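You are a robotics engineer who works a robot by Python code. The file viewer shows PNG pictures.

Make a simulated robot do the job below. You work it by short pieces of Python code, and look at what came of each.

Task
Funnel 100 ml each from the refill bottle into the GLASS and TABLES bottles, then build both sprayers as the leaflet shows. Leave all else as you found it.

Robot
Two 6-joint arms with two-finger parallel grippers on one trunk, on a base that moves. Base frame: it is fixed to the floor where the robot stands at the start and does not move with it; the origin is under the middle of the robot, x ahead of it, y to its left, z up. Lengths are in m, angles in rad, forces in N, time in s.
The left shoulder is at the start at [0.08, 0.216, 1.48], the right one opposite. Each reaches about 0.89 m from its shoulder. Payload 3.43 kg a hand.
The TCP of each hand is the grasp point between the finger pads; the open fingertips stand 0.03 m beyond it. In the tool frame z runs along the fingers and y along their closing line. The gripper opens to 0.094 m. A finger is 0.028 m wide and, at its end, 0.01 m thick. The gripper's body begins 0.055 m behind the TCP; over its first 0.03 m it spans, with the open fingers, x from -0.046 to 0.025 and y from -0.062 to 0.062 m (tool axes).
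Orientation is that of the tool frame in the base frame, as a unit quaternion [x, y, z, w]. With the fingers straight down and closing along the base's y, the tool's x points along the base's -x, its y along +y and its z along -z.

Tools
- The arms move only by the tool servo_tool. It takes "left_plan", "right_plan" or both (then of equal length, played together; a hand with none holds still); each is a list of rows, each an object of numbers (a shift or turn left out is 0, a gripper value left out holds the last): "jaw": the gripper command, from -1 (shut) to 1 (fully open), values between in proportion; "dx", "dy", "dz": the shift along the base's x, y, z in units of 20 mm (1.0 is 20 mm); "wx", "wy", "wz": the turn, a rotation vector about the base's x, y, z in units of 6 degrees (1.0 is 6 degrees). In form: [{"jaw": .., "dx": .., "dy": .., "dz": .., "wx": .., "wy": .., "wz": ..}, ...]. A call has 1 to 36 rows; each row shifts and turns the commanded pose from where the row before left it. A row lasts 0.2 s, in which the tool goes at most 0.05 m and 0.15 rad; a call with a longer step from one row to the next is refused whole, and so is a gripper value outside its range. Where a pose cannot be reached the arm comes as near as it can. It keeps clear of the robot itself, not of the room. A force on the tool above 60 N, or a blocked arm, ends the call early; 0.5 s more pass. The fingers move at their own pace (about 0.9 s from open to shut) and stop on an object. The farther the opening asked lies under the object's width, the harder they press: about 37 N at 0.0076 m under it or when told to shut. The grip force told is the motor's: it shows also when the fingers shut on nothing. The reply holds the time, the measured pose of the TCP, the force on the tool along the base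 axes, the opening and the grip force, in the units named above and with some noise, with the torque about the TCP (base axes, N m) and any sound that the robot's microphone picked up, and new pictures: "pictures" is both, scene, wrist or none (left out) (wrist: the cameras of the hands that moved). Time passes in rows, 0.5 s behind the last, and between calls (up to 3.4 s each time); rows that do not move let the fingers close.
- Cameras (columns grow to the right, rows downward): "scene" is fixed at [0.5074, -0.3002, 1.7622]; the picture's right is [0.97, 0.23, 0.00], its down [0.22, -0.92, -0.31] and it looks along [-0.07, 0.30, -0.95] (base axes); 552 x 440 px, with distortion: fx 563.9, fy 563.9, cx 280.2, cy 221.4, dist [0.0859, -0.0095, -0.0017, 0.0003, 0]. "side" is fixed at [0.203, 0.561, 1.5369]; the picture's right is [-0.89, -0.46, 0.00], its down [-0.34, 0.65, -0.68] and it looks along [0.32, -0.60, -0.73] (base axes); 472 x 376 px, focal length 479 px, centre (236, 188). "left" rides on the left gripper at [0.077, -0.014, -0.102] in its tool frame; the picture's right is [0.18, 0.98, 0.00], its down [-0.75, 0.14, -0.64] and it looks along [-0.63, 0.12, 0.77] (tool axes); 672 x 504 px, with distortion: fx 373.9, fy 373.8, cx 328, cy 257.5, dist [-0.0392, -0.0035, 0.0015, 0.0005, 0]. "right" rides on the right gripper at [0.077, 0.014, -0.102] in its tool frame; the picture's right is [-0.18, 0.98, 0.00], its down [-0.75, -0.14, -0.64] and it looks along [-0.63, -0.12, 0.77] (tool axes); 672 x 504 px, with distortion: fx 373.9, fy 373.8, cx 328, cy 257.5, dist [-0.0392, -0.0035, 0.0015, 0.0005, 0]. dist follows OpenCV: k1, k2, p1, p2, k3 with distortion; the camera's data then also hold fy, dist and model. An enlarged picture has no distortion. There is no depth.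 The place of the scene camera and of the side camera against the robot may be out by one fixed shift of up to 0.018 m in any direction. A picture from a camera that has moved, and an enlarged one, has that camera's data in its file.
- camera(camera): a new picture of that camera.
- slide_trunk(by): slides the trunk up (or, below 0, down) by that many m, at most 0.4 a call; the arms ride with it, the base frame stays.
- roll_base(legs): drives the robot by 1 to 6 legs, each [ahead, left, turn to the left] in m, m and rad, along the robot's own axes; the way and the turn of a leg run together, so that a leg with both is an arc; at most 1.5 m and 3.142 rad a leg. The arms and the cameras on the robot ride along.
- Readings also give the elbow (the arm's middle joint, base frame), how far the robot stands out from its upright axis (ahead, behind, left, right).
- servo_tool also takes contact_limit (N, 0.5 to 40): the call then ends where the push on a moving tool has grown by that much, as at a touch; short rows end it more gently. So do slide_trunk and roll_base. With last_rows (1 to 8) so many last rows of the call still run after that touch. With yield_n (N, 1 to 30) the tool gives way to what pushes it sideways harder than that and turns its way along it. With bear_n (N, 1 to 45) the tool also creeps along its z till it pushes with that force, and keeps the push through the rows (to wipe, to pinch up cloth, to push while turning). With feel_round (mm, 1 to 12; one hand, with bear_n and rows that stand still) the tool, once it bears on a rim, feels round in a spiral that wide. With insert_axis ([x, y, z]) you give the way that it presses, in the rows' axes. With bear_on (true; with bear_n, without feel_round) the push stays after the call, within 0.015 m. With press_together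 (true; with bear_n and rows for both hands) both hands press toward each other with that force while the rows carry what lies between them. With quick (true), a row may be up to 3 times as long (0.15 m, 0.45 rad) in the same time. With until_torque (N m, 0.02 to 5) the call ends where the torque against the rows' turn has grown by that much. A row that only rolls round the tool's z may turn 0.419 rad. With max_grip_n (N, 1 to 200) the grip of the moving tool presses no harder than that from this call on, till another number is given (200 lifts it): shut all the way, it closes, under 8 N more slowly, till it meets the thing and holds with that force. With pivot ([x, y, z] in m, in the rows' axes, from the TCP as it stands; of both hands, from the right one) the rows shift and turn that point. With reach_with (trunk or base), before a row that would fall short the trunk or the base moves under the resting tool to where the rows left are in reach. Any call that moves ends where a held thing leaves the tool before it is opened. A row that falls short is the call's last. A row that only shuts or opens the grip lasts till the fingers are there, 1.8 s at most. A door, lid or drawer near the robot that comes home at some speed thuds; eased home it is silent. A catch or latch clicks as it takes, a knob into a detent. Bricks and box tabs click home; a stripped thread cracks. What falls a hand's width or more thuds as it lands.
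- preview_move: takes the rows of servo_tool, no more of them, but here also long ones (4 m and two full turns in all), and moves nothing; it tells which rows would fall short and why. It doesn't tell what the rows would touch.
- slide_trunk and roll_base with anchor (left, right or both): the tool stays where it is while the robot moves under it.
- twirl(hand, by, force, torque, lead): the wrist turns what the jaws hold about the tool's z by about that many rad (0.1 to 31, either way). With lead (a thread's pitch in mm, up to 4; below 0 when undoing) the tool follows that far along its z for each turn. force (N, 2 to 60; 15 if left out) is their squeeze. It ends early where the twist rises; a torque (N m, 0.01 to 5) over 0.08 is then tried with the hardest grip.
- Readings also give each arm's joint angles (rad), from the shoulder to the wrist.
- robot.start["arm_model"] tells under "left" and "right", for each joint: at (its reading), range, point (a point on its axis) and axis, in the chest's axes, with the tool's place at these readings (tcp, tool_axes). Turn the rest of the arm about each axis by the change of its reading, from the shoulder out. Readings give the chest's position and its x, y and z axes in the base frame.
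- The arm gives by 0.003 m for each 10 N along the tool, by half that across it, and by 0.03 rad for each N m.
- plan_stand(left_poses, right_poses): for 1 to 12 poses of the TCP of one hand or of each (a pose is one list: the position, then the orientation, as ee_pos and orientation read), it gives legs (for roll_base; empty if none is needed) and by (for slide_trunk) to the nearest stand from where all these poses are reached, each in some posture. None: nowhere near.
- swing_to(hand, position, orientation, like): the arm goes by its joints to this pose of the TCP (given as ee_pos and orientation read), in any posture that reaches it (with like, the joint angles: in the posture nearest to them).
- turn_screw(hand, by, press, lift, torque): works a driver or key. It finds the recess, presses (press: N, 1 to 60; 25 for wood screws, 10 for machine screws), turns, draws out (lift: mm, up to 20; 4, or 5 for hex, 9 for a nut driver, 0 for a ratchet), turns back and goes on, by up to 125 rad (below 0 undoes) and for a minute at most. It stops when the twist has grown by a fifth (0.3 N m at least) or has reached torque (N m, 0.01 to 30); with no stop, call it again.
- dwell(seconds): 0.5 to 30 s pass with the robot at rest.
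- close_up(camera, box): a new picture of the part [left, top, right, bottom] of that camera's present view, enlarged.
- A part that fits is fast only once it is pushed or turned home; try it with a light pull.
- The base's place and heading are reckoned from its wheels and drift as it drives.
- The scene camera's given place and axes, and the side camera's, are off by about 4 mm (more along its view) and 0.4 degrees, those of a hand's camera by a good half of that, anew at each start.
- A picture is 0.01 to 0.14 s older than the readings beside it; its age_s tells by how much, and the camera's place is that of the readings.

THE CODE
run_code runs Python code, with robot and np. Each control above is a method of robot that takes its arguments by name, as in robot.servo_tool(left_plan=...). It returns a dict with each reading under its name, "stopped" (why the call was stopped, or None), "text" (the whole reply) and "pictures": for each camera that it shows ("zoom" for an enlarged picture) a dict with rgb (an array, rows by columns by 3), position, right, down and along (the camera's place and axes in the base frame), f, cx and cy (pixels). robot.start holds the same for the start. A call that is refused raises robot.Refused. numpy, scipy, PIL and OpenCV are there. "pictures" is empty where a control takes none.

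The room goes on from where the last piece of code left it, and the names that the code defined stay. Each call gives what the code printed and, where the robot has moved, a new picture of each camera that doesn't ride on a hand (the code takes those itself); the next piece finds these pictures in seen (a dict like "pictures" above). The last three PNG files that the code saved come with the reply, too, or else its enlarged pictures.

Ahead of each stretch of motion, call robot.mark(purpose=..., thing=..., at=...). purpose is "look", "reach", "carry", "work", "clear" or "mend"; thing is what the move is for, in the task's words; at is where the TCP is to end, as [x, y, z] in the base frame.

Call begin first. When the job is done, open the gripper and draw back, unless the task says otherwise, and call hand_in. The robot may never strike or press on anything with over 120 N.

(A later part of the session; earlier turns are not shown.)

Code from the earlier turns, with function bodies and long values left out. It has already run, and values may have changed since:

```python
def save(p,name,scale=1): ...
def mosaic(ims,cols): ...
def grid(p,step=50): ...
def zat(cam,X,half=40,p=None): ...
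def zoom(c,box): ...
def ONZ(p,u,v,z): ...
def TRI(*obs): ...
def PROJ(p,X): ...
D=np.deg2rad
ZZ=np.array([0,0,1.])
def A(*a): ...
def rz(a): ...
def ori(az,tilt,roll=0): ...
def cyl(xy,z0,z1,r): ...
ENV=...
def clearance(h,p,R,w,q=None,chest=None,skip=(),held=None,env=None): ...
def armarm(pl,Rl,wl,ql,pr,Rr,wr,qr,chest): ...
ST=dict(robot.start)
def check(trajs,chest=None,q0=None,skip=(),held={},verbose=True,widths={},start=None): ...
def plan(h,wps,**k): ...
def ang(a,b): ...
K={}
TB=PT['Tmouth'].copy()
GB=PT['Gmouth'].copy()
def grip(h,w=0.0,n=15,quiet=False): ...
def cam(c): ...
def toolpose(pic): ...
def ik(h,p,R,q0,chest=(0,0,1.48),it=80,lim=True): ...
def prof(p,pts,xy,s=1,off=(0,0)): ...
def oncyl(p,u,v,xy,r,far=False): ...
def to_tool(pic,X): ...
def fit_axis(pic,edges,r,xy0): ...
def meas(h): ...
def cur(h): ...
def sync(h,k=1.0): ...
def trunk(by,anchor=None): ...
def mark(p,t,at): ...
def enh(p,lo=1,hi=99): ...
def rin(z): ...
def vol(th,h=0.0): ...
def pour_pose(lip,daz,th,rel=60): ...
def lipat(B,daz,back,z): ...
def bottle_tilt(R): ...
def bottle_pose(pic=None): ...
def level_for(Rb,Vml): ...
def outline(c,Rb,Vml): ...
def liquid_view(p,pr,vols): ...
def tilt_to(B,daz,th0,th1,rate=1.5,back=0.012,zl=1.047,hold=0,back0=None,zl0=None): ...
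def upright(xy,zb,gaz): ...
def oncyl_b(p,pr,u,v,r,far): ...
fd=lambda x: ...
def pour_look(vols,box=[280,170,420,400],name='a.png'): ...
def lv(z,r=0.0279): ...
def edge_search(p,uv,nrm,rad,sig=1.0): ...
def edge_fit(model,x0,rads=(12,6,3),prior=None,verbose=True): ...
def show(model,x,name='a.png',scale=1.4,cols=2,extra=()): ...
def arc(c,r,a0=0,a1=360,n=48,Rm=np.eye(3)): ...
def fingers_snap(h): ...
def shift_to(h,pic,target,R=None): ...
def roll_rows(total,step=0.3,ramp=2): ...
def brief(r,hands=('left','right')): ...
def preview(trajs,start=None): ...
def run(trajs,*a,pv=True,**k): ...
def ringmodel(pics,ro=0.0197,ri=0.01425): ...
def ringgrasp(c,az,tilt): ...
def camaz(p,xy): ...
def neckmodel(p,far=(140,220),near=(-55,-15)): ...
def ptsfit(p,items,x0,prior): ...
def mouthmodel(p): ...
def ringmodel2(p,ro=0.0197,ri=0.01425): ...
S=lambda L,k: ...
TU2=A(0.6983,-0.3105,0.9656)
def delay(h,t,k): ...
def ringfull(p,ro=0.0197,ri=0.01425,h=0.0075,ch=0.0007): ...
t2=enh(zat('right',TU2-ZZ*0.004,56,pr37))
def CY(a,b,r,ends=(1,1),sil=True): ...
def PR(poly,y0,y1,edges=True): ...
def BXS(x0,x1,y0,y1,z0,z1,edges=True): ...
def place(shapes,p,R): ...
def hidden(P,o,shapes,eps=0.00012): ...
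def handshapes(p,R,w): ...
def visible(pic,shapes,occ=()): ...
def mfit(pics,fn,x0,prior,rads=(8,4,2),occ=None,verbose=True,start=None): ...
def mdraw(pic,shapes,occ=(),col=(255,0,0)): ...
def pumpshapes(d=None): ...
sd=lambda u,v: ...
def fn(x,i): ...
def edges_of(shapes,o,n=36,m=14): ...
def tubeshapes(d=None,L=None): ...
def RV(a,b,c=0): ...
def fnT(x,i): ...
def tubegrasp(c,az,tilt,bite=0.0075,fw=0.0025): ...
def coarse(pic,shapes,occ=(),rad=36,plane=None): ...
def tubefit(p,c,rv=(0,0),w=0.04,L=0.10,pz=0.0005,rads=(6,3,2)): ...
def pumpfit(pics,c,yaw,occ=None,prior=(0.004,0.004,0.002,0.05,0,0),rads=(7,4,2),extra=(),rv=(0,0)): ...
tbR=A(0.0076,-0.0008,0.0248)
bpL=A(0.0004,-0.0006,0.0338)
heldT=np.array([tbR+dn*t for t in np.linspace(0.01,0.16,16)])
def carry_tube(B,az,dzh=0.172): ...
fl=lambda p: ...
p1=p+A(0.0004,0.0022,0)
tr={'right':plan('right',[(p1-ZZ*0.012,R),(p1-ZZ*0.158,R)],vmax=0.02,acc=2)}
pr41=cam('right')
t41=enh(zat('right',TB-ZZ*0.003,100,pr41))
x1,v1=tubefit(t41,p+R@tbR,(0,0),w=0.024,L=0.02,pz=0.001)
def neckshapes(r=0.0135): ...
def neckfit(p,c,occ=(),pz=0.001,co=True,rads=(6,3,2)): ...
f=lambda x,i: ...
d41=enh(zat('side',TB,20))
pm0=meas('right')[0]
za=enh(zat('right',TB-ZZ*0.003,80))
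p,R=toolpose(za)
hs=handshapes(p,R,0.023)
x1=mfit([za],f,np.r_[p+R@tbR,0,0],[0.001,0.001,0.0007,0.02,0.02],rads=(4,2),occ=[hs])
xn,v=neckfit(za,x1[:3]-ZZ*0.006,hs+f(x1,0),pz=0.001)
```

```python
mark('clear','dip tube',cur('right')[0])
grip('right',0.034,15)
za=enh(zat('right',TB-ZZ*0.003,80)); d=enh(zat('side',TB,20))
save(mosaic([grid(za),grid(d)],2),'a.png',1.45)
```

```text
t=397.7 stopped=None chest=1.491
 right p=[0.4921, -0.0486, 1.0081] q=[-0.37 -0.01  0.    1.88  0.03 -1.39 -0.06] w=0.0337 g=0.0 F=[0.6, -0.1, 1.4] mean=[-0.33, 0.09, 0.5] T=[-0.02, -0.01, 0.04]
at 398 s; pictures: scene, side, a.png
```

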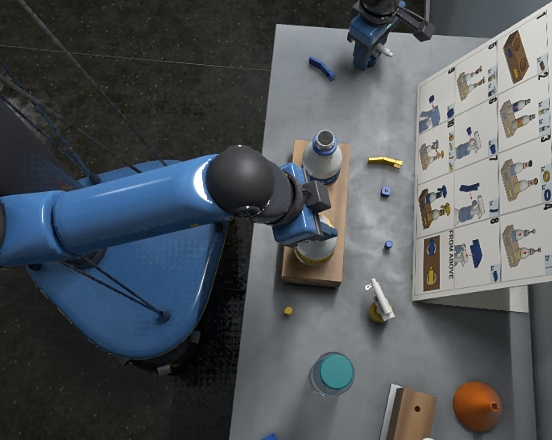

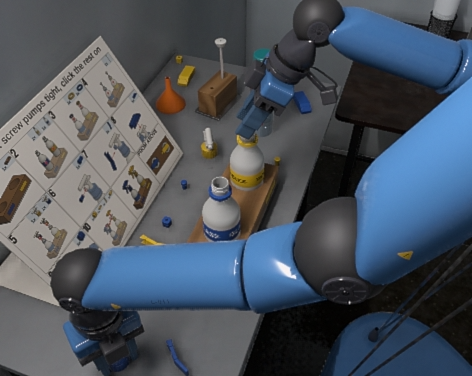

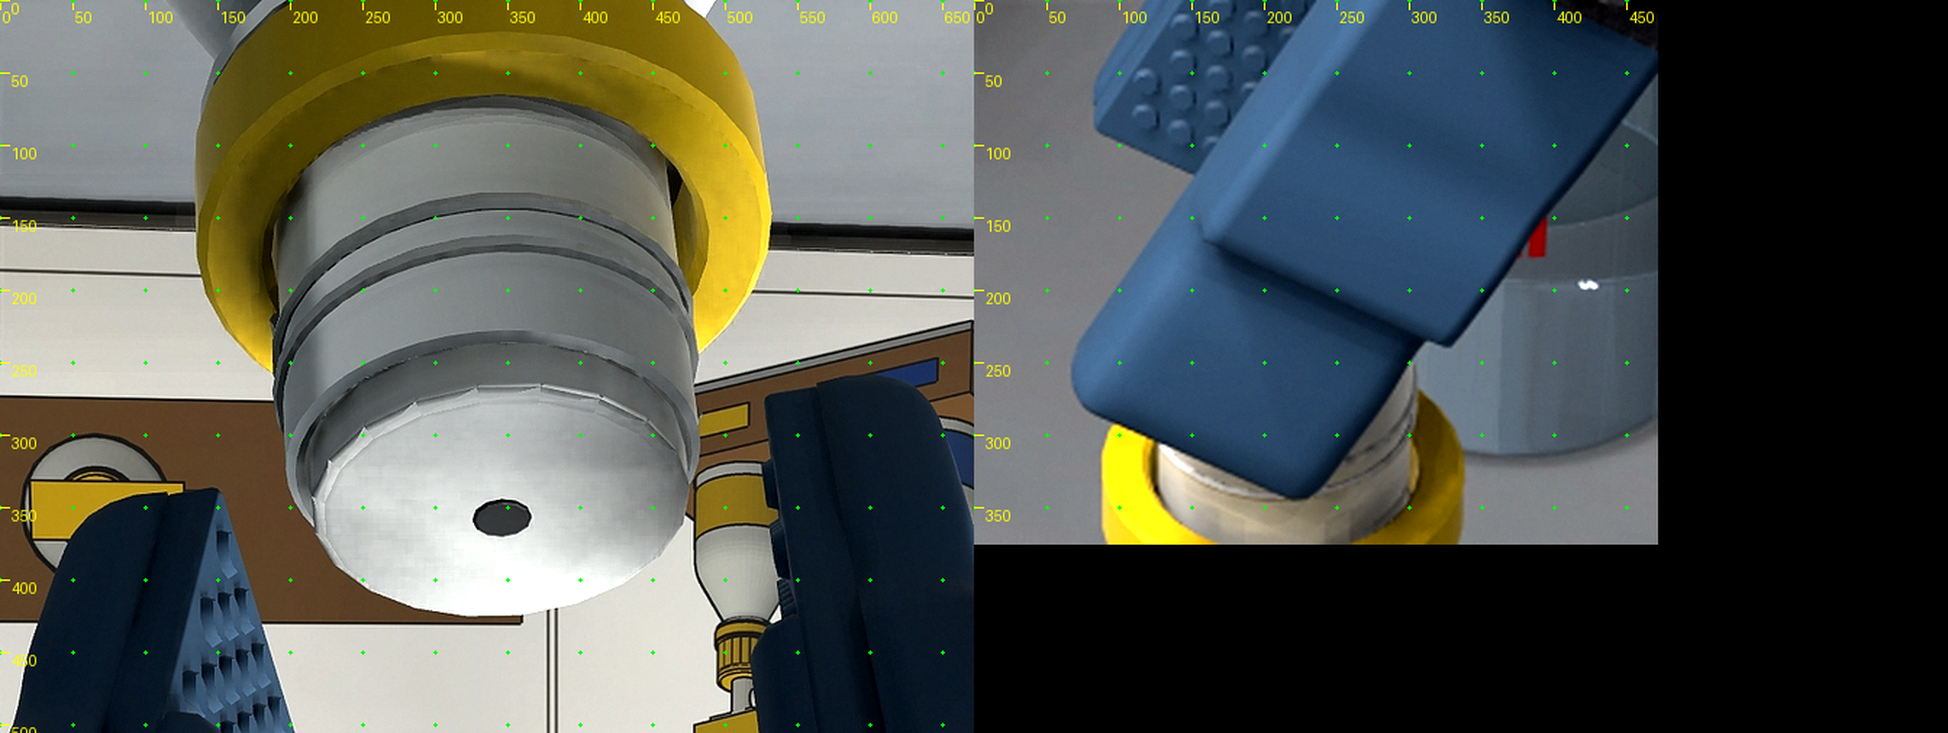

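```python
x2,_=tubefit(t2,TU2,(0,0),pz=0.0005,L=0.02); x2b=ONZ(t2,290,318,0.9656); print(x2,x2b)
TU2n=0.5*(x2[:3]+TU2); TU2n[2]=0.9653
ENV['Tneck']=cyl(TB[:2],0.9,0.979,0.014)
pT2,RT2=tubegrasp(TU2n,22,28,bite=0.0078)
p,R=cur('right')
tr={'right':plan('right',[(p+A(-0.003,0,0.025),R,0.036),(A(0.58,-0.12,1.06),None,0.04),(A(0.655,-0.26,1.05),None,0.04),(pT2-RT2[:,2]*0.022,RT2,0.04),(pT2,RT2,0.04)],vmax=0.04)}; tr['right'].append(tr['right'][-1])
check(tr,skip=('Tneck',))
mark('reach','dip tube',pT2)
r=run(tr)
t42=enh(zat('right',TU2n-ZZ*0.006,80))
x1,v1=tubefit(t42,TU2n,(0,0),pz=0.002); print(np.round(x1,4),'tool',np.round(to_tool(t42,x1[:3]),4),'want',np.round((TU2n-pT2)@RT2,4))
save(grid(v1),'a.png',1.3)
```

```text
mfit median px 0.51 n 90
[ 0.6987 -0.3127  0.9658 -0.0125  0.0231] [ 0.699  -0.3127  0.9656]
rows 14 {'right': {'err': 0.0, 'dq': 0.15, 'marg': 0.48, 'err_i': 13, 'dq_i': 10, 'j': (5, 3)}} armarm (0.2724, 'leftelbow', 'rightbody', 0)
  near: [('r', 'tube2h', 0.0066, 'finger', 12), ('r', 'tube2', 0.0166, 'finger', 12), ('r', 'Tfl', 0.0295, 'finger', 0), ('r', 'Tsh', 0.0525, 'finger', 0), ('r', 'rcap', 0.0612, 'body', 12), ('r', 'Tbody', 0.0695, 'finger', 0), ('r', 'refill', 0.0713, 'finger', 8)]
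  q: {'right': array([ 0.25,  0.56,  0.  ,  1.02,  0.3 , -1.19, -0.69])}
t=400.9 stopped=None chest=1.491
 right p=[0.694, -0.3116, 0.989] q=[ 0.25  0.56  0.    1.02  0.3  -1.19 -0.69] w=0.0402 g=0.0 F=[-0.7, 0.3, 0.3] T=[0.0, 0.03, -0.03]
  off(mm,deg) right [-0.4  1.6 -0.9] [ 0.05 -0.06  0.23]
mfit median px 0.50 n 110
[ 0.6997 -0.3123  0.9645 -0.0033  0.0138] tool [ 0.0075 -0.0014  0.0249] want [ 0.0076 -0.      0.0238]
at 401 s; pictures: scene, side, a.png
```

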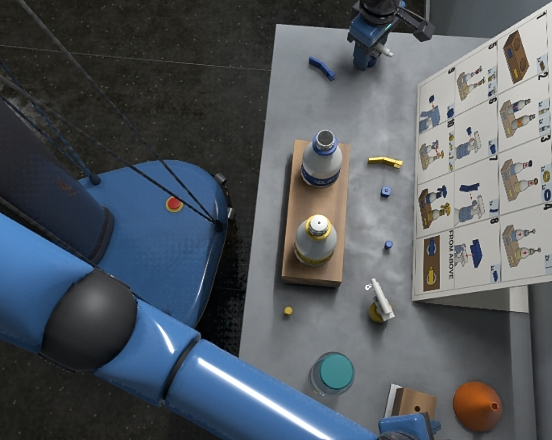

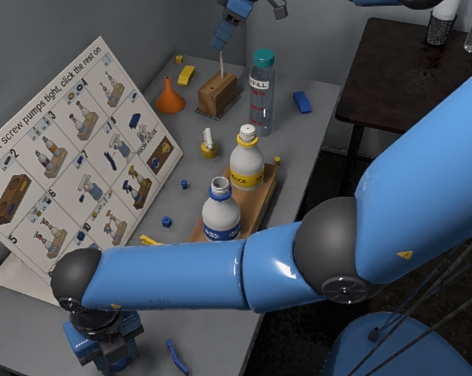

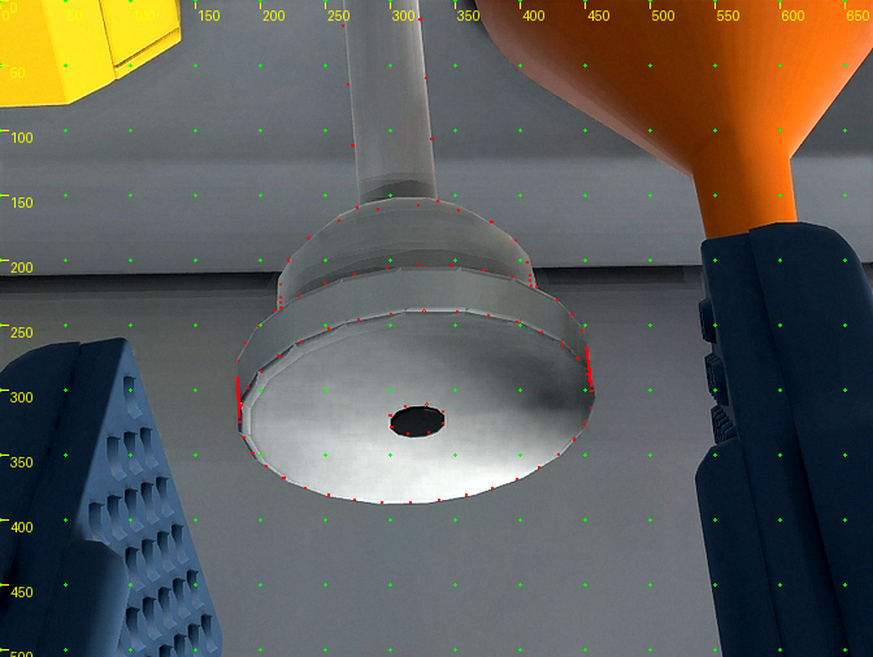

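```python
def neck2(B):
    s=enh(zat('scene',B-ZZ*0.005,24)); d=enh(zat('side',B-ZZ*0.005,24))
    a,v1=neckfit(s,B,pz=0.0005); b,v2=neckfit(d,B,pz=0.0005)
    X,e=TRI((s,*PROJ(s,a)),(d,*PROJ(d,b))); return X,e,v1,v2
GBn,e,v1,v2=neck2(GB); print(GBn,e)
grip('right',0.0,18)
ENV.pop('tube2'); ENV.pop('tube2h')
t,hov=carry_tube(A(GBn[0],GBn[1],0.9747),38,0.170); tr={'right':t}
check(tr,widths={'right':0.023},held={'right':heldT},skip=('holder','table'))
mark('carry','dip tube',hov)
r=run(tr,jaws=False)
pr43=cam('right'); d43=enh(zat('side',GB+ZZ*0.03,45)); s43=enh(zat('scene',GB+ZZ*0.03,45))
save(mosaic([grid(d43),grid(s43)],2),'a.png',1.75); save(mosaic([v1['rgb'],v2['rgb']],2),'b.png',1.2); save(pr43,'c.png',1.3)
```

```text
mfit median px 0.30 n 96
mfit median px 0.06 n 93
[0.4764 0.0901 0.9745] [0.0002164171172083112, 0.00021641711720840284]
t=402.4 stopped=None chest=1.491
 right p=[0.6937, -0.3115, 0.9893] q=[ 0.25  0.56  0.    1.02  0.3  -1.19 -0.69] w=0.0228 g=16.7 F=[0.0, 0.1, 1.0] mean=[-0.08, -0.07, 0.14] T=[-0.03, 0.01, 0.0]
rows 21 {'right': {'err': 0.0, 'dq': 0.12, 'marg': 0.13, 'err_i': 20, 'dq_i': 7, 'j': (5, 17)}} armarm (0.1683, 'leftelbow', 'rightbody', 19)
  near: [('r', 'Gneck', 0.0092, 'held', 19), ('r', 'Gfl', 0.0267, 'held', 19), ('r', 'Tneck', 0.0388, 'held', 15), ('r', 'Tfl', 0.045, 'held', 15), ('r', 'Gsh', 0.0497, 'held', 19), ('r', 'Tsh', 0.0609, 'held', 15), ('r', 'rcap', 0.0624, 'body', 0)]
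  q: {'right': array([-0.66,  0.31,  0.  ,  2.03,  0.  , -1.85, -0.  ])}
t=406.8 stopped=None chest=1.491
 right p=[0.4734, 0.0875, 1.1709] q=[-0.66  0.31  0.    2.03  0.   -1.85 -0.  ] w=0.0227 g=16.8 F=[0.1, 0.1, 0.6] T=[0.01, 0.01, 0.01]
  off(mm,deg) right [ 1.4 -0.1  0.7] [-0.05 -0.16  0.01]
at 407 s; pictures: scene, side, a.png, b.png, c.png
```

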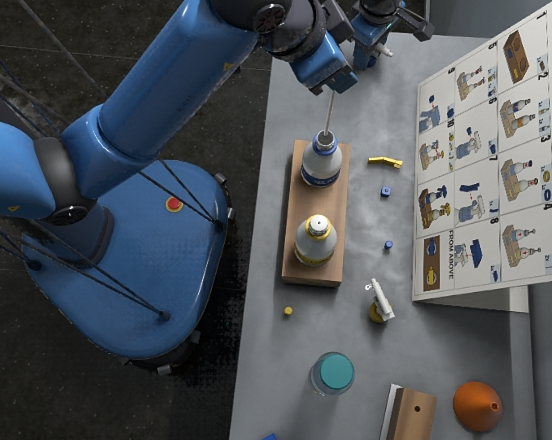

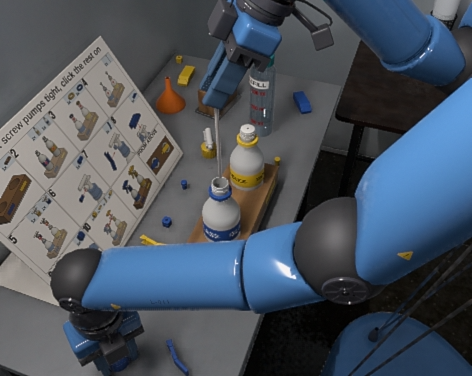

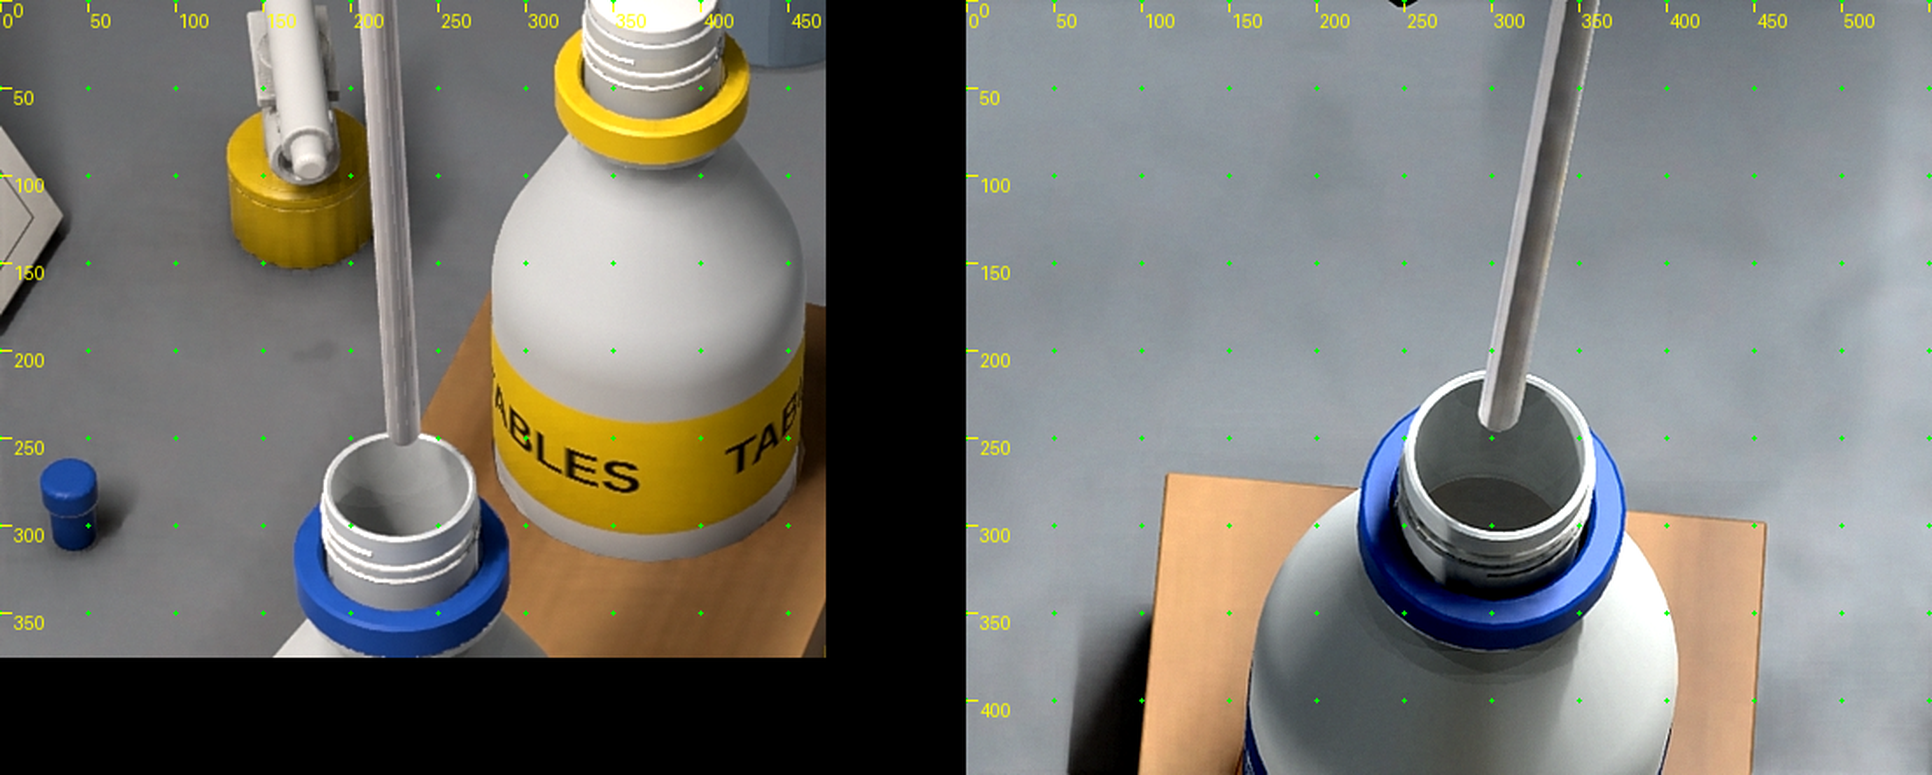

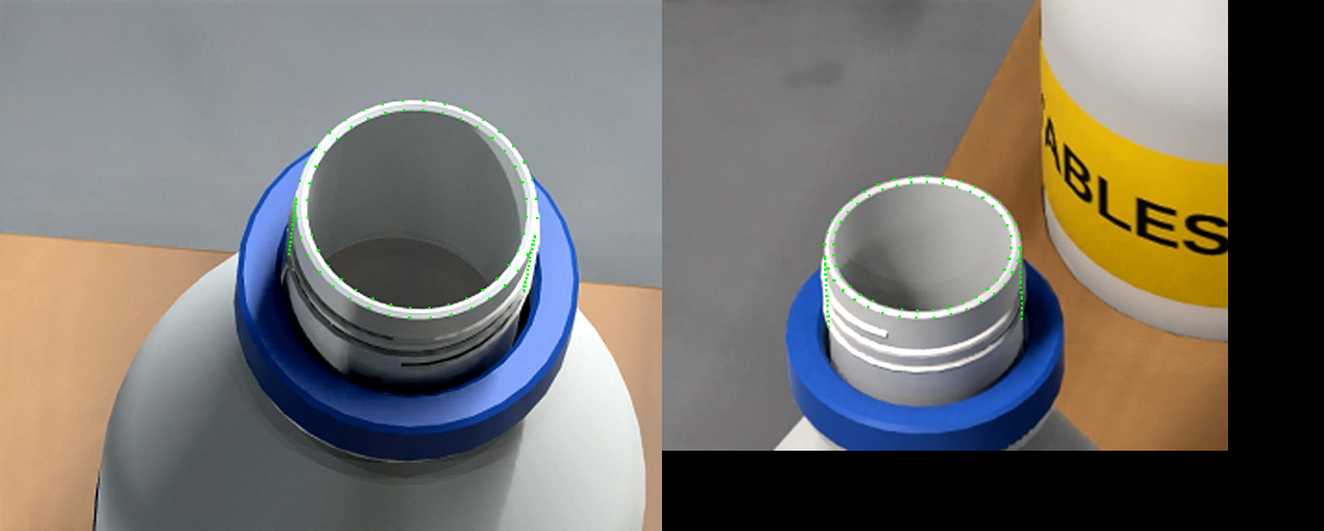

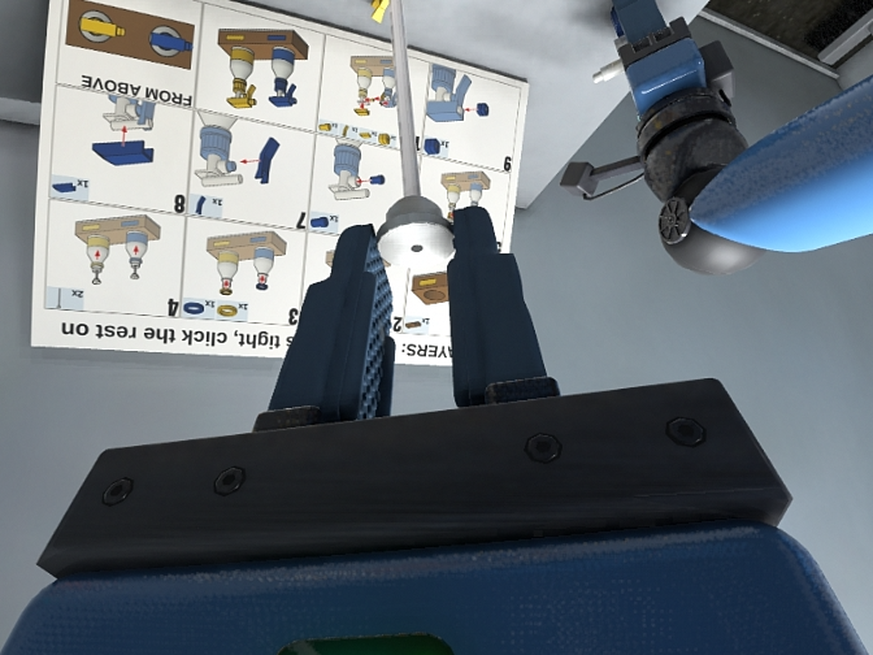

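```python
for k,b in dict(s7b=[140,82,240,172],s8b=[35,68,150,165],s9b=[322,45,412,125],s6b=[232,98,322,182],finb=[145,15,250,95],topb=[40,0,155,86],s4b=[30,150,145,245],s3b=[135,162,235,255]).items(): K['lf_'+k]=zoom('right',b)
save(mosaic([fl(K['lf_'+k]) for k in('s7b','s8b')],2),'b.png',1.45); save(mosaic([fl(K['lf_'+k]) for k in('s3b','s4b')],2),'c.png',1.45)
p,R=cur('right'); p1=p+A(-0.0005,0,0)
tr={'right':plan('right',[(p1-ZZ*0.012,R),(p1-ZZ*0.156,R)],vmax=0.02,acc=2)}; tr['right'].append(tr['right'][-1])
mark('carry','dip tube',p1-ZZ*0.163)
r=run(tr,jaws=False)
za=enh(zat('right',GB-ZZ*0.003,100)); p,R=toolpose(za); hs=handshapes(p,R,0.023)
f=lambda x,i:place(tubeshapes(None,0.018),x[:3],RV(x[3],x[4]))
x1=mfit([za],f,np.r_[p+R@tbR,0,0],[0.001,0.001,0.0007,0.02,0.02],rads=(6,4,2),occ=[hs]); print('tube tool',np.round(to_tool(za,x1[:3]),4))
xn,v=neckfit(za,GBn,hs+f(x1,0),pz=0.002); print('neck-tube',np.round((xn-x1[:3])*1000,2))
save(grid(mdraw(v,f(x1,0),hs)),'a.png',1.6)
```

```text
t=408.9 stopped=None chest=1.491
 right p=[0.472, 0.0892, 1.0132] q=[-0.66  0.13  0.    1.73  0.   -1.37 -0.  ] w=0.0227 g=16.0 F=[0.9, 0.2, 0.1] T=[-0.01, -0.01, 0.04]
  off(mm,deg) right [ 0.1  1.6 -1.2] [ 0.07 -0.07  0.03]
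mfit median px 0.61 n 54
tube tool [ 0.0071 -0.001   0.0249]
mfit median px 0.48 n 74
neck-tube [  1.1   -0.68 -14.38]
at 409 s; pictures: scene, side, b.png, c.png, a.png
```

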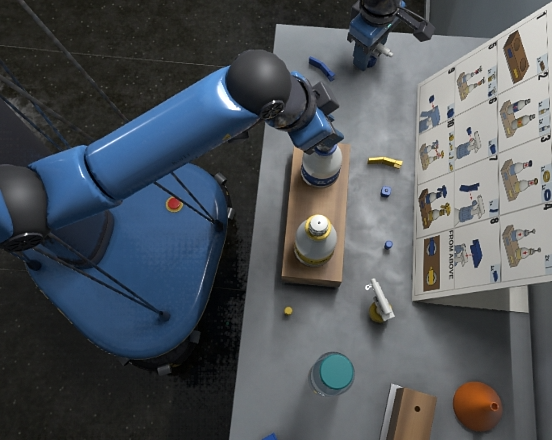

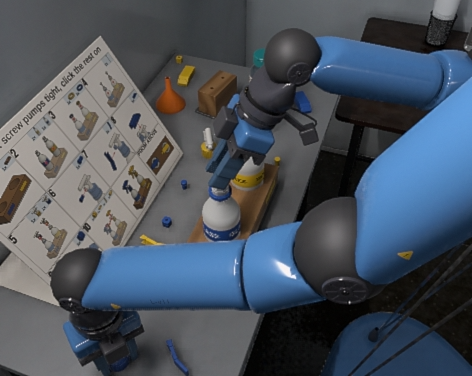

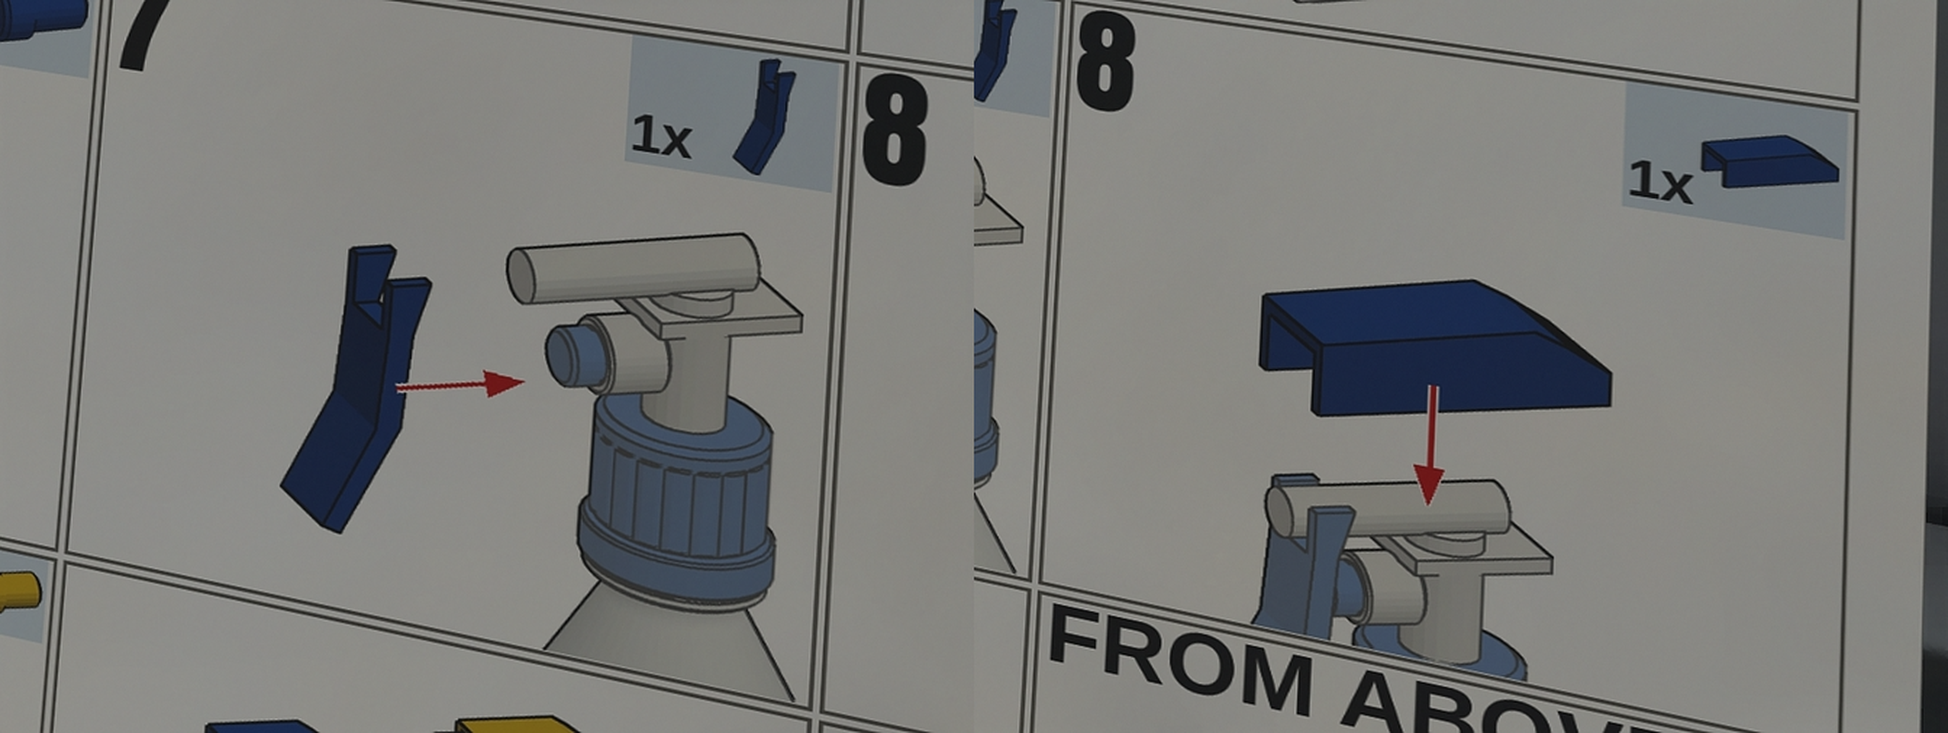

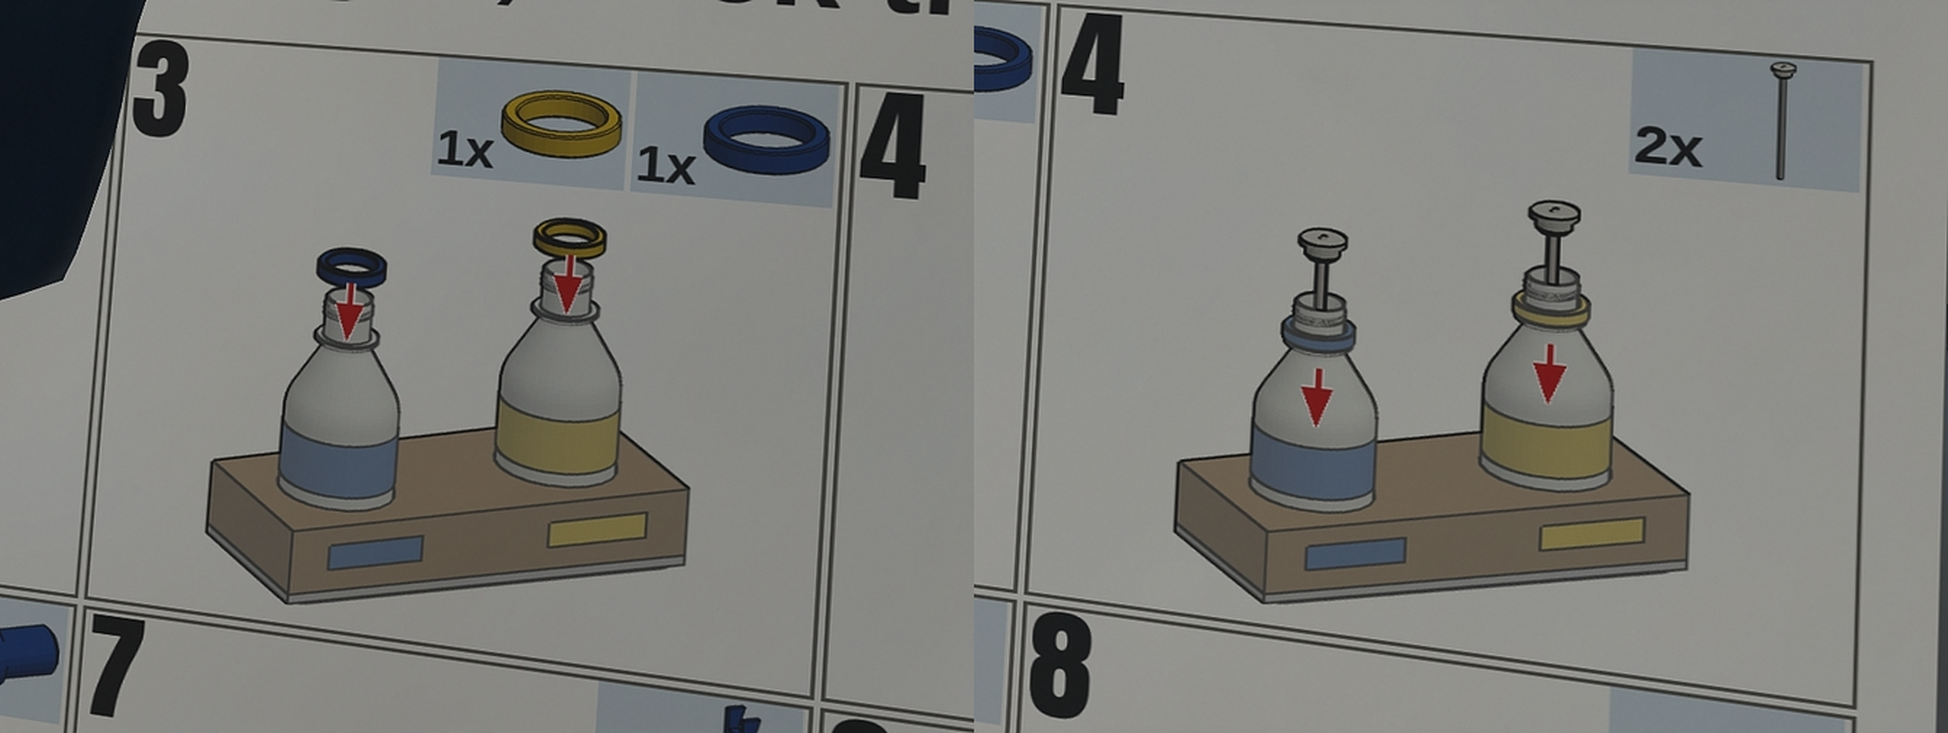

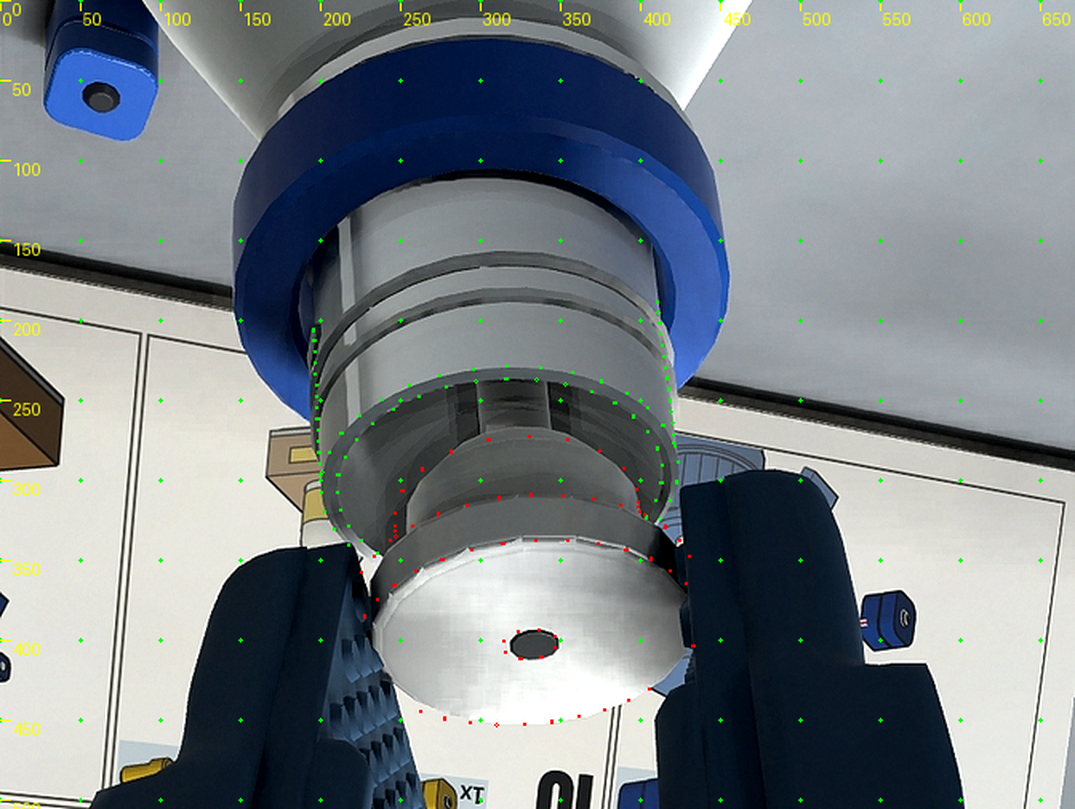

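```python
p,R=cur('right'); p1=p+A(0.0011,-0.0009,0)
r=run({'right':[(p1-ZZ*z,R,0) for z in (0.001,0.003,0.005,0.0065,0.008,0.0095,0.011)]},jaws=False,contact_limit=3)
za=enh(zat('right',GB-ZZ*0.003,80)); p,R=toolpose(za); hs=handshapes(p,R,0.023)
x1=mfit([za],f,np.r_[p+R@tbR,0,0],[0.001,0.001,0.0007,0.02,0.02],rads=(4,2),occ=[hs])
xn,v=neckfit(za,x1[:3]-ZZ*0.0085,hs+f(x1,0),pz=0.001); dd=xn-x1[:3]; print('neck-tube',np.round(dd*1000,2))
if np.linalg.norm(dd[:2])<0.0012 and dd[2]>-0.0105:
    mark('clear','dip tube',cur('right')[0]); grip('right',0.034,15)
zb=enh(zat('right',GB-ZZ*0.003,80))
save(mosaic([grid(mdraw(v,f(x1,0),hs)),zb['rgb']],2),'a.png',1.45)
```

```text
t=410.6 stopped=stopped in row 6 (right hand): the force on the tool changed by as much as was asked; the commanded pose now lies on the row's line, as far along as the tool got chest=1.491
 right p=[0.4738, 0.0864, 1.0085] q=[-0.65  0.13  0.    1.72  0.   -1.36 -0.01] w=0.0227 g=16.0 F=[0.0, -0.2, 1.3] T=[-0.01, 0.05, 0.01]
 stopped in row 6 (right hand): the force on the tool changed by as much as was asked; the commanded pose now lies on the row's line, as far along as the tool got
  off(mm,deg) right [ 0.7 -0.8  5.5] [-0.02  0.04  0.14]
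mfit median px 0.48 n 50
mfit median px 0.48 n 56
neck-tube [-0.42  0.96 -8.96]
t=411.3 stopped=None chest=1.491
 right p=[0.4729, 0.0846, 1.0089] q=[-0.65  0.13  0.    1.72  0.   -1.36 -0.01] w=0.0335 g=0.1 F=[-0.6, -0.7, 0.4] mean=[-0.28, 0.11, 0.27] T=[0.02, 0.0, -0.01]
at 411 s; pictures: scene, side, a.png
```

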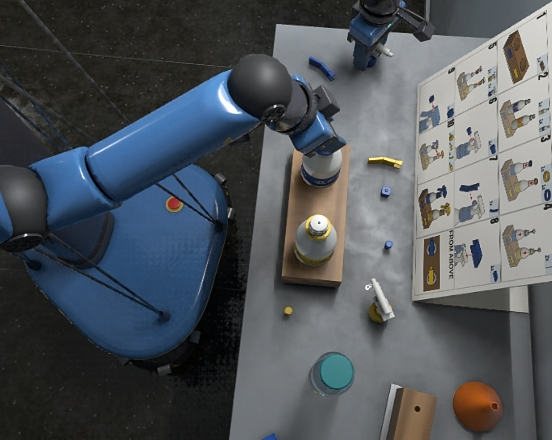

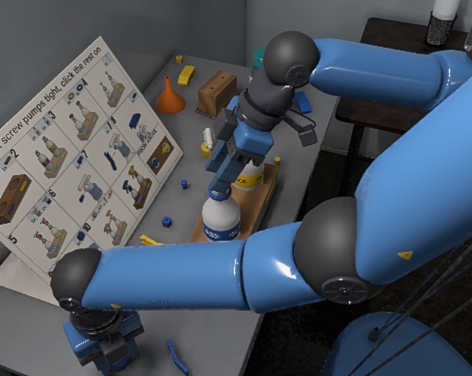

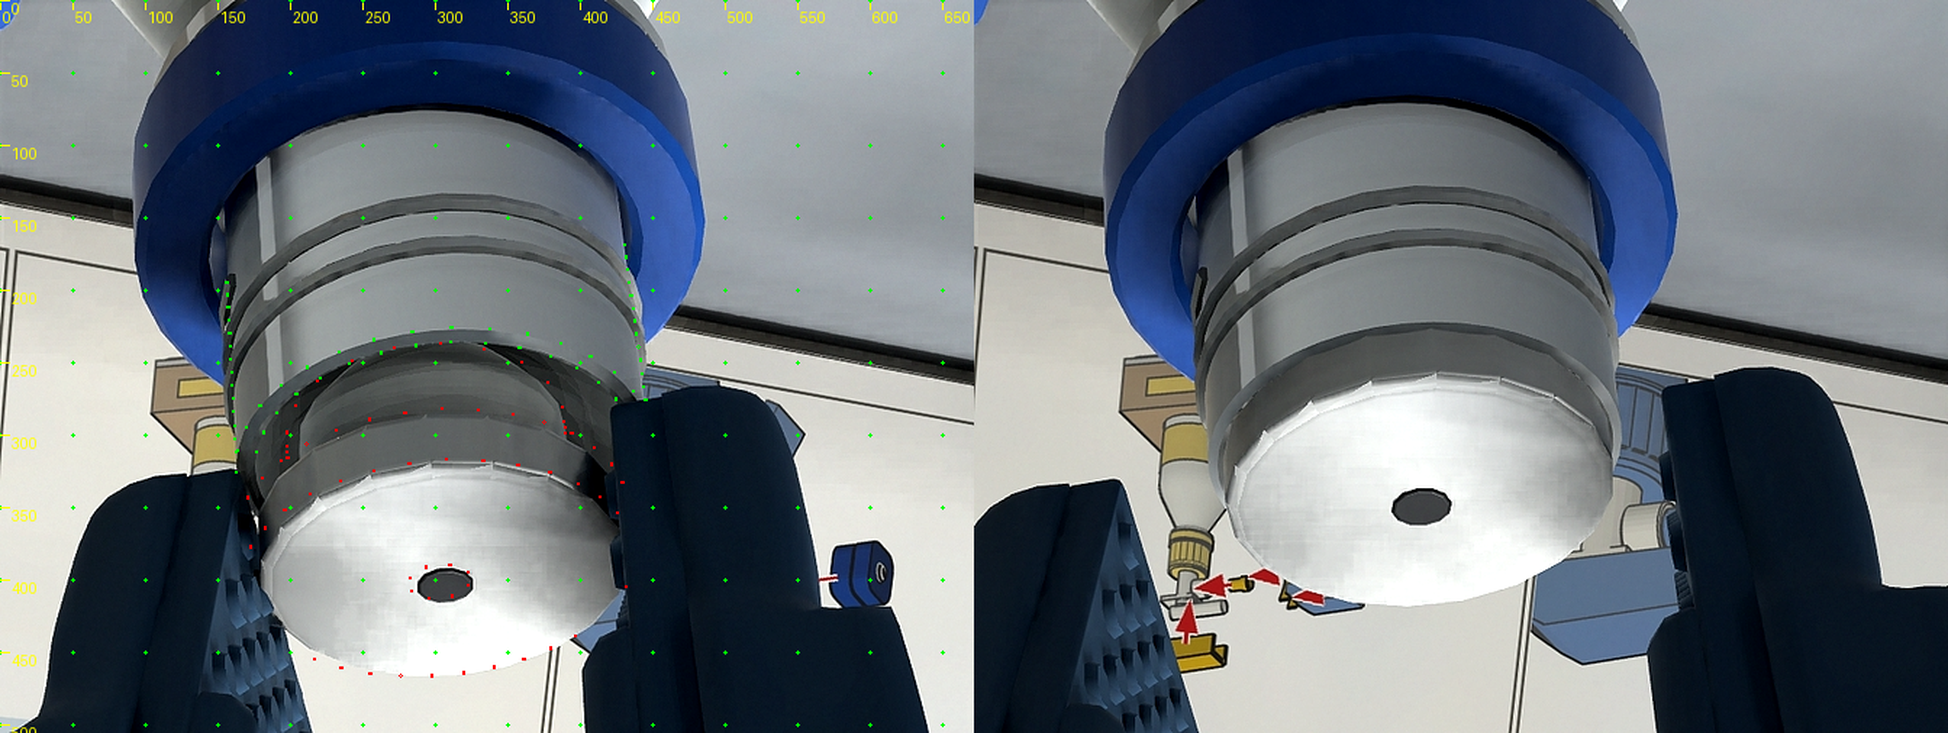

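```python
ENV['Gneck']=cyl(GB[:2],0.9,0.979,0.014)
chest=A(0,0,1.491); qR=np.array(ST['right_joint angles']); qL=np.array(ST['left_joint angles'])
def holdpose(B,az,tilt,z=0.876,back=0.012,roll=0):
    R=ori(az,tilt,roll); return A(B[0],B[1],z)-R[:,2]*back,R
for h,B,azs,sk in (('right',GBn,(10,25,40),('Gbody',)),('left',A(0.4959,-0.0481),(-10,-25,-40),('Tbody',))):
  for tilt in (50,60,70,80):
    for az in azs:
        p,R=holdpose(B,az,tilt,z=0.880); q,e=ik(h,p,R,A(-0.6,0,0,1.5,0,-0.5,0),chest)
        c=clearance(h,p,R,0.088,q,chest,skip=sk)[:3]
        aa=9
        if h=='right':
            g='left'; aa=min(armarm(GBn+ZZ*0.025,ori(a,0),0.094,ik(g,GBn+ZZ*0.025,ori(a,0),A(-0.3,0.3,0,1.6,0,-1.9,D(a+17)),chest)[0],p,R,0.066,q,chest) for a in range(-180,151,30))
        print(h,tilt,az,np.round(q,2),round(e,3),c,aa)
```

```text
right 50 10 [-0.87  0.07  0.    1.26 -0.8  -0.76  1.13] 0.0 [(0.0063, 'Gfl', 'motor'), (0.0092, 'rack', 'finger'), (0.0112, 'Gneck', 'motor')] (-0.013, 'leftfinger', 'rightmotor')
right 50 25 [-0.76  0.01  0.    1.33 -0.49 -0.55  0.65] 0.0 [(0.0064, 'Gfl', 'motor'), (0.0092, 'rack', 'finger'), (0.0114, 'Gneck', 'motor')] (-0.0129, 'leftfinger', 'rightmotor')
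right 50 40 [-0.64 -0.01  0.    1.35  0.11 -0.47 -0.13] 0.0 [(0.0066, 'Gfl', 'motor'), (0.0092, 'rack', 'finger'), (0.0116, 'Gneck', 'motor')] (-0.013, 'leftfinger', 'rightmotor')
right 60 10 [-0.91  0.06  0.    1.16 -1.16 -0.69  1.49] 0.0 [(0.0104, 'rack', 'finger'), (0.017, 'Gsh', 'finger'), (0.019, 'Gfl', 'motor')] (0.0022, 'leftfinger', 'rightmotor')
right 60 25 [-0.79 -0.01  0.    1.25 -0.97 -0.37  1.12] 0.0 [(0.0104, 'rack', 'finger'), (0.017, 'Gsh', 'finger'), (0.0191, 'Gfl', 'motor')] (0.0025, 'leftfinger', 'rightmotor')
right 60 40 [-0.63 -0.03  0.    1.27  0.3  -0.2  -0.32] 0.0 [(0.0104, 'rack', 'finger'), (0.0172, 'Gsh', 'finger'), (0.0193, 'Gfl', 'motor')] (0.0022, 'leftfinger', 'rightmotor')
right 70 10 [-0.94  0.09  0.    1.   -1.58 -0.71  1.91] 0.0 [(0.0122, 'rack', 'finger'), (0.0173, 'Gsh', 'finger'), (0.0297, 'Gneck', 'finger')] (0.0181, 'leftfinger', 'rightmotor')
right 70 25 [-0.8   0.    0.    1.11 -1.82 -0.35  1.96] 0.0 [(0.0122, 'rack', 'finger'), (0.0173, 'Gsh', 'finger'), (0.0245, 'table', 'cam')] (0.0183, 'leftfinger', 'rightmotor')
right 70 40 [-0.63 -0.02  0.    1.13 -0.54  0.13  0.52] 0.0 [(0.0122, 'rack', 'finger'), (0.015, 'table', 'cam'), (0.0174, 'Gsh', 'finger')] (0.0181, 'leftfinger', 'rightmotor')
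right 80 10 [-0.96  0.17  0.    0.75 -1.96 -0.86  2.3 ] 0.0 [(0.0113, 'table', 'cam'), (0.0146, 'rack', 'finger'), (0.0176, 'Gsh', 'finger')] (0.032, 'leftfinger', 'rightmotor')
right 80 25 [-0.82  0.06  0.    0.89 -2.39 -0.56  2.54] 0.0 [(0.0057, 'table', 'cam'), (0.0146, 'rack', 'finger'), (0.0176, 'Gsh', 'finger')] (0.0321, 'leftfinger', 'rightmotor')
right 80 40 [-0.63  0.03  0.    0.93 -0.17  0.44  0.14] 0.0 [(-0.0063, 'table', 'cam'), (0.0146, 'rack', 'finger'), (0.0177, 'Gsh', 'finger')] (0.032, 'leftfinger', 'rightmotor')
left 50 -10 [-0.75  0.02  0.    1.31 -0.72 -0.68  0.99] 0.0 [(0.0066, 'Tfl', 'motor'), (0.0092, 'rack', 'finger'), (0.0116, 'Tneck', 'motor')] 9
left 50 -25 [-0.63 -0.03  0.    1.37 -0.31 -0.5   0.4 ] 0.0 [(0.0069, 'Tfl', 'motor'), (0.0092, 'rack', 'finger'), (0.012, 'Tneck', 'motor')] 9
left 50 -40 [-0.5  -0.02  0.    1.37  0.32 -0.5  -0.42] 0.0 [(0.0072, 'Tfl', 'motor'), (0.0092, 'rack', 'finger'), (0.0101, 'Gbody', 'body')] 9
left 60 -10 [-0.79  0.01  0.    1.22 -1.13 -0.58  1.39] 0.0 [(0.0104, 'rack', 'finger'), (0.0173, 'Tsh', 'finger'), (0.0194, 'Tfl', 'motor')] 9
left 60 -25 [-0.64 -0.05  0.    1.29 -0.74 -0.27  0.83] 0.0 [(0.0104, 'rack', 'finger'), (0.0174, 'Tsh', 'finger'), (0.0197, 'Tfl', 'motor')] 9
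left 60 -40 [-0.48 -0.05  0.    1.28  0.76 -0.27 -0.85] 0.0 [(0.0062, 'Gbody', 'body'), (0.0104, 'rack', 'finger'), (0.013, 'Gsh', 'body')] 9
left 70 -10 [-0.81  0.03  0.    1.08 -1.63 -0.6   1.89] 0.0 [(0.0122, 'rack', 'finger'), (0.0176, 'Tsh', 'finger'), (0.024, 'table', 'cam')] 9
left 70 -25 [-0.66 -0.04  0.    1.15 -2.02 -0.23  2.1 ] 0.0 [(0.0122, 'rack', 'finger'), (0.0146, 'table', 'cam'), (0.0177, 'Tsh', 'finger')] 9
left 70 -40 [-0.47 -0.04  0.    1.15  2.01 -0.23 -2.1 ] 0.0 [(0.006, 'Gbody', 'body'), (0.0122, 'rack', 'finger'), (0.013, 'Gsh', 'body')] 9
left 80 -10 [-0.83  0.09  0.    0.85 -2.05 -0.75  2.32] 0.0 [(0.0053, 'table', 'cam'), (0.0146, 'rack', 'finger'), (0.0179, 'Tsh', 'finger')] 9
left 80 -25 [-0.66  0.02  0.    0.95 -2.64 -0.48  2.73] 0.0 [(-0.0076, 'table', 'cam'), (0.0146, 'rack', 'finger'), (0.018, 'Tsh', 'finger')] 9
left 80 -40 [-0.46  0.02  0.    0.95  2.63 -0.48 -2.72] 0.0 [(-0.0083, 'table', 'cam'), (0.006, 'Gbody', 'body'), (0.013, 'Gsh', 'body')] 9
at 411 s; pictures: none, as the robot has not moved
```

```python
pH,RH=holdpose(GBn,38,57,z=0.880,back=0.014)
p,R=cur('right'); hz=rz(38)@A(1,0,0)
tR=plan('right',[(p-hz*0.02+ZZ*0.008,ori(38,32),0.06),(A(GBn[0],GBn[1],0.975)-hz*0.052,ori(38,45),0.088),(pH-RH[:,2]*0.035,RH,0.088),(pH,RH,0.088)],vmax=0.03)
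pl_,Rl_=cur('left'); RS=rz(-2)@Rl_; hovP=A(GBn[0],GBn[1],0.988)-RS@bpL
tL=plan('left',[(pl_+ZZ*0.05,Rl_),(A(0.505,0.30,0.99),None),(A(0.483,0.16,1.028),None),(hovP,RS)],vmax=0.04)
heldP=np.array([bpL+A(x,y,-z) for x,y,z in [(0.018,0,0),(-0.018,0,0),(0,0.018,0),(0,-0.018,0),(0.048,0,0.055),(0.048,0,0.065)]])
ENV.pop('bpump',None); ENV.pop('bpump2',None)
tr={'right':tR,'left':delay('left',tL,1)+[tL[-1]]}
print(len(tR),len(tL))
check(tr,widths={'left':0.035},held={'left':heldP},skip=('table',)); print(preview(tr))
```

```text
9 12
rows 14 {'right': {'err': 0.0, 'dq': 0.23, 'marg': 0.66, 'err_i': 13, 'dq_i': 3, 'j': (5, 0)}, 'left': {'err': 0.0, 'dq': 0.17, 'marg': 0.03, 'err_i': 13, 'dq_i': 3, 'j': (5, 9)}} armarm (0.0306, 'leftfinger', 'rightmotor', 12)
  near: [('r', 'Gneck', 0.0079, 'finger', 0), ('l', 'Gneck', 0.0095, 'held', 12), ('r', 'Gbody', 0.0098, 'finger', 7), ('r', 'rack', 0.011, 'finger', 8), ('r', 'Gfl', 0.017, 'motor', 8), ('r', 'Gsh', 0.017, 'finger', 8), ('r', 'Tbody', 0.0297, 'finger', 6)]
  q: {'right': array([-0.65, -0.03,  0.  ,  1.31,  0.03, -0.28, -0.04]), 'left': array([-0.31,  0.19,  0.  ,  1.76, -0.  , -1.95,  2.91])}
every row is in reach
at 411 s; pictures: scene, side
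```

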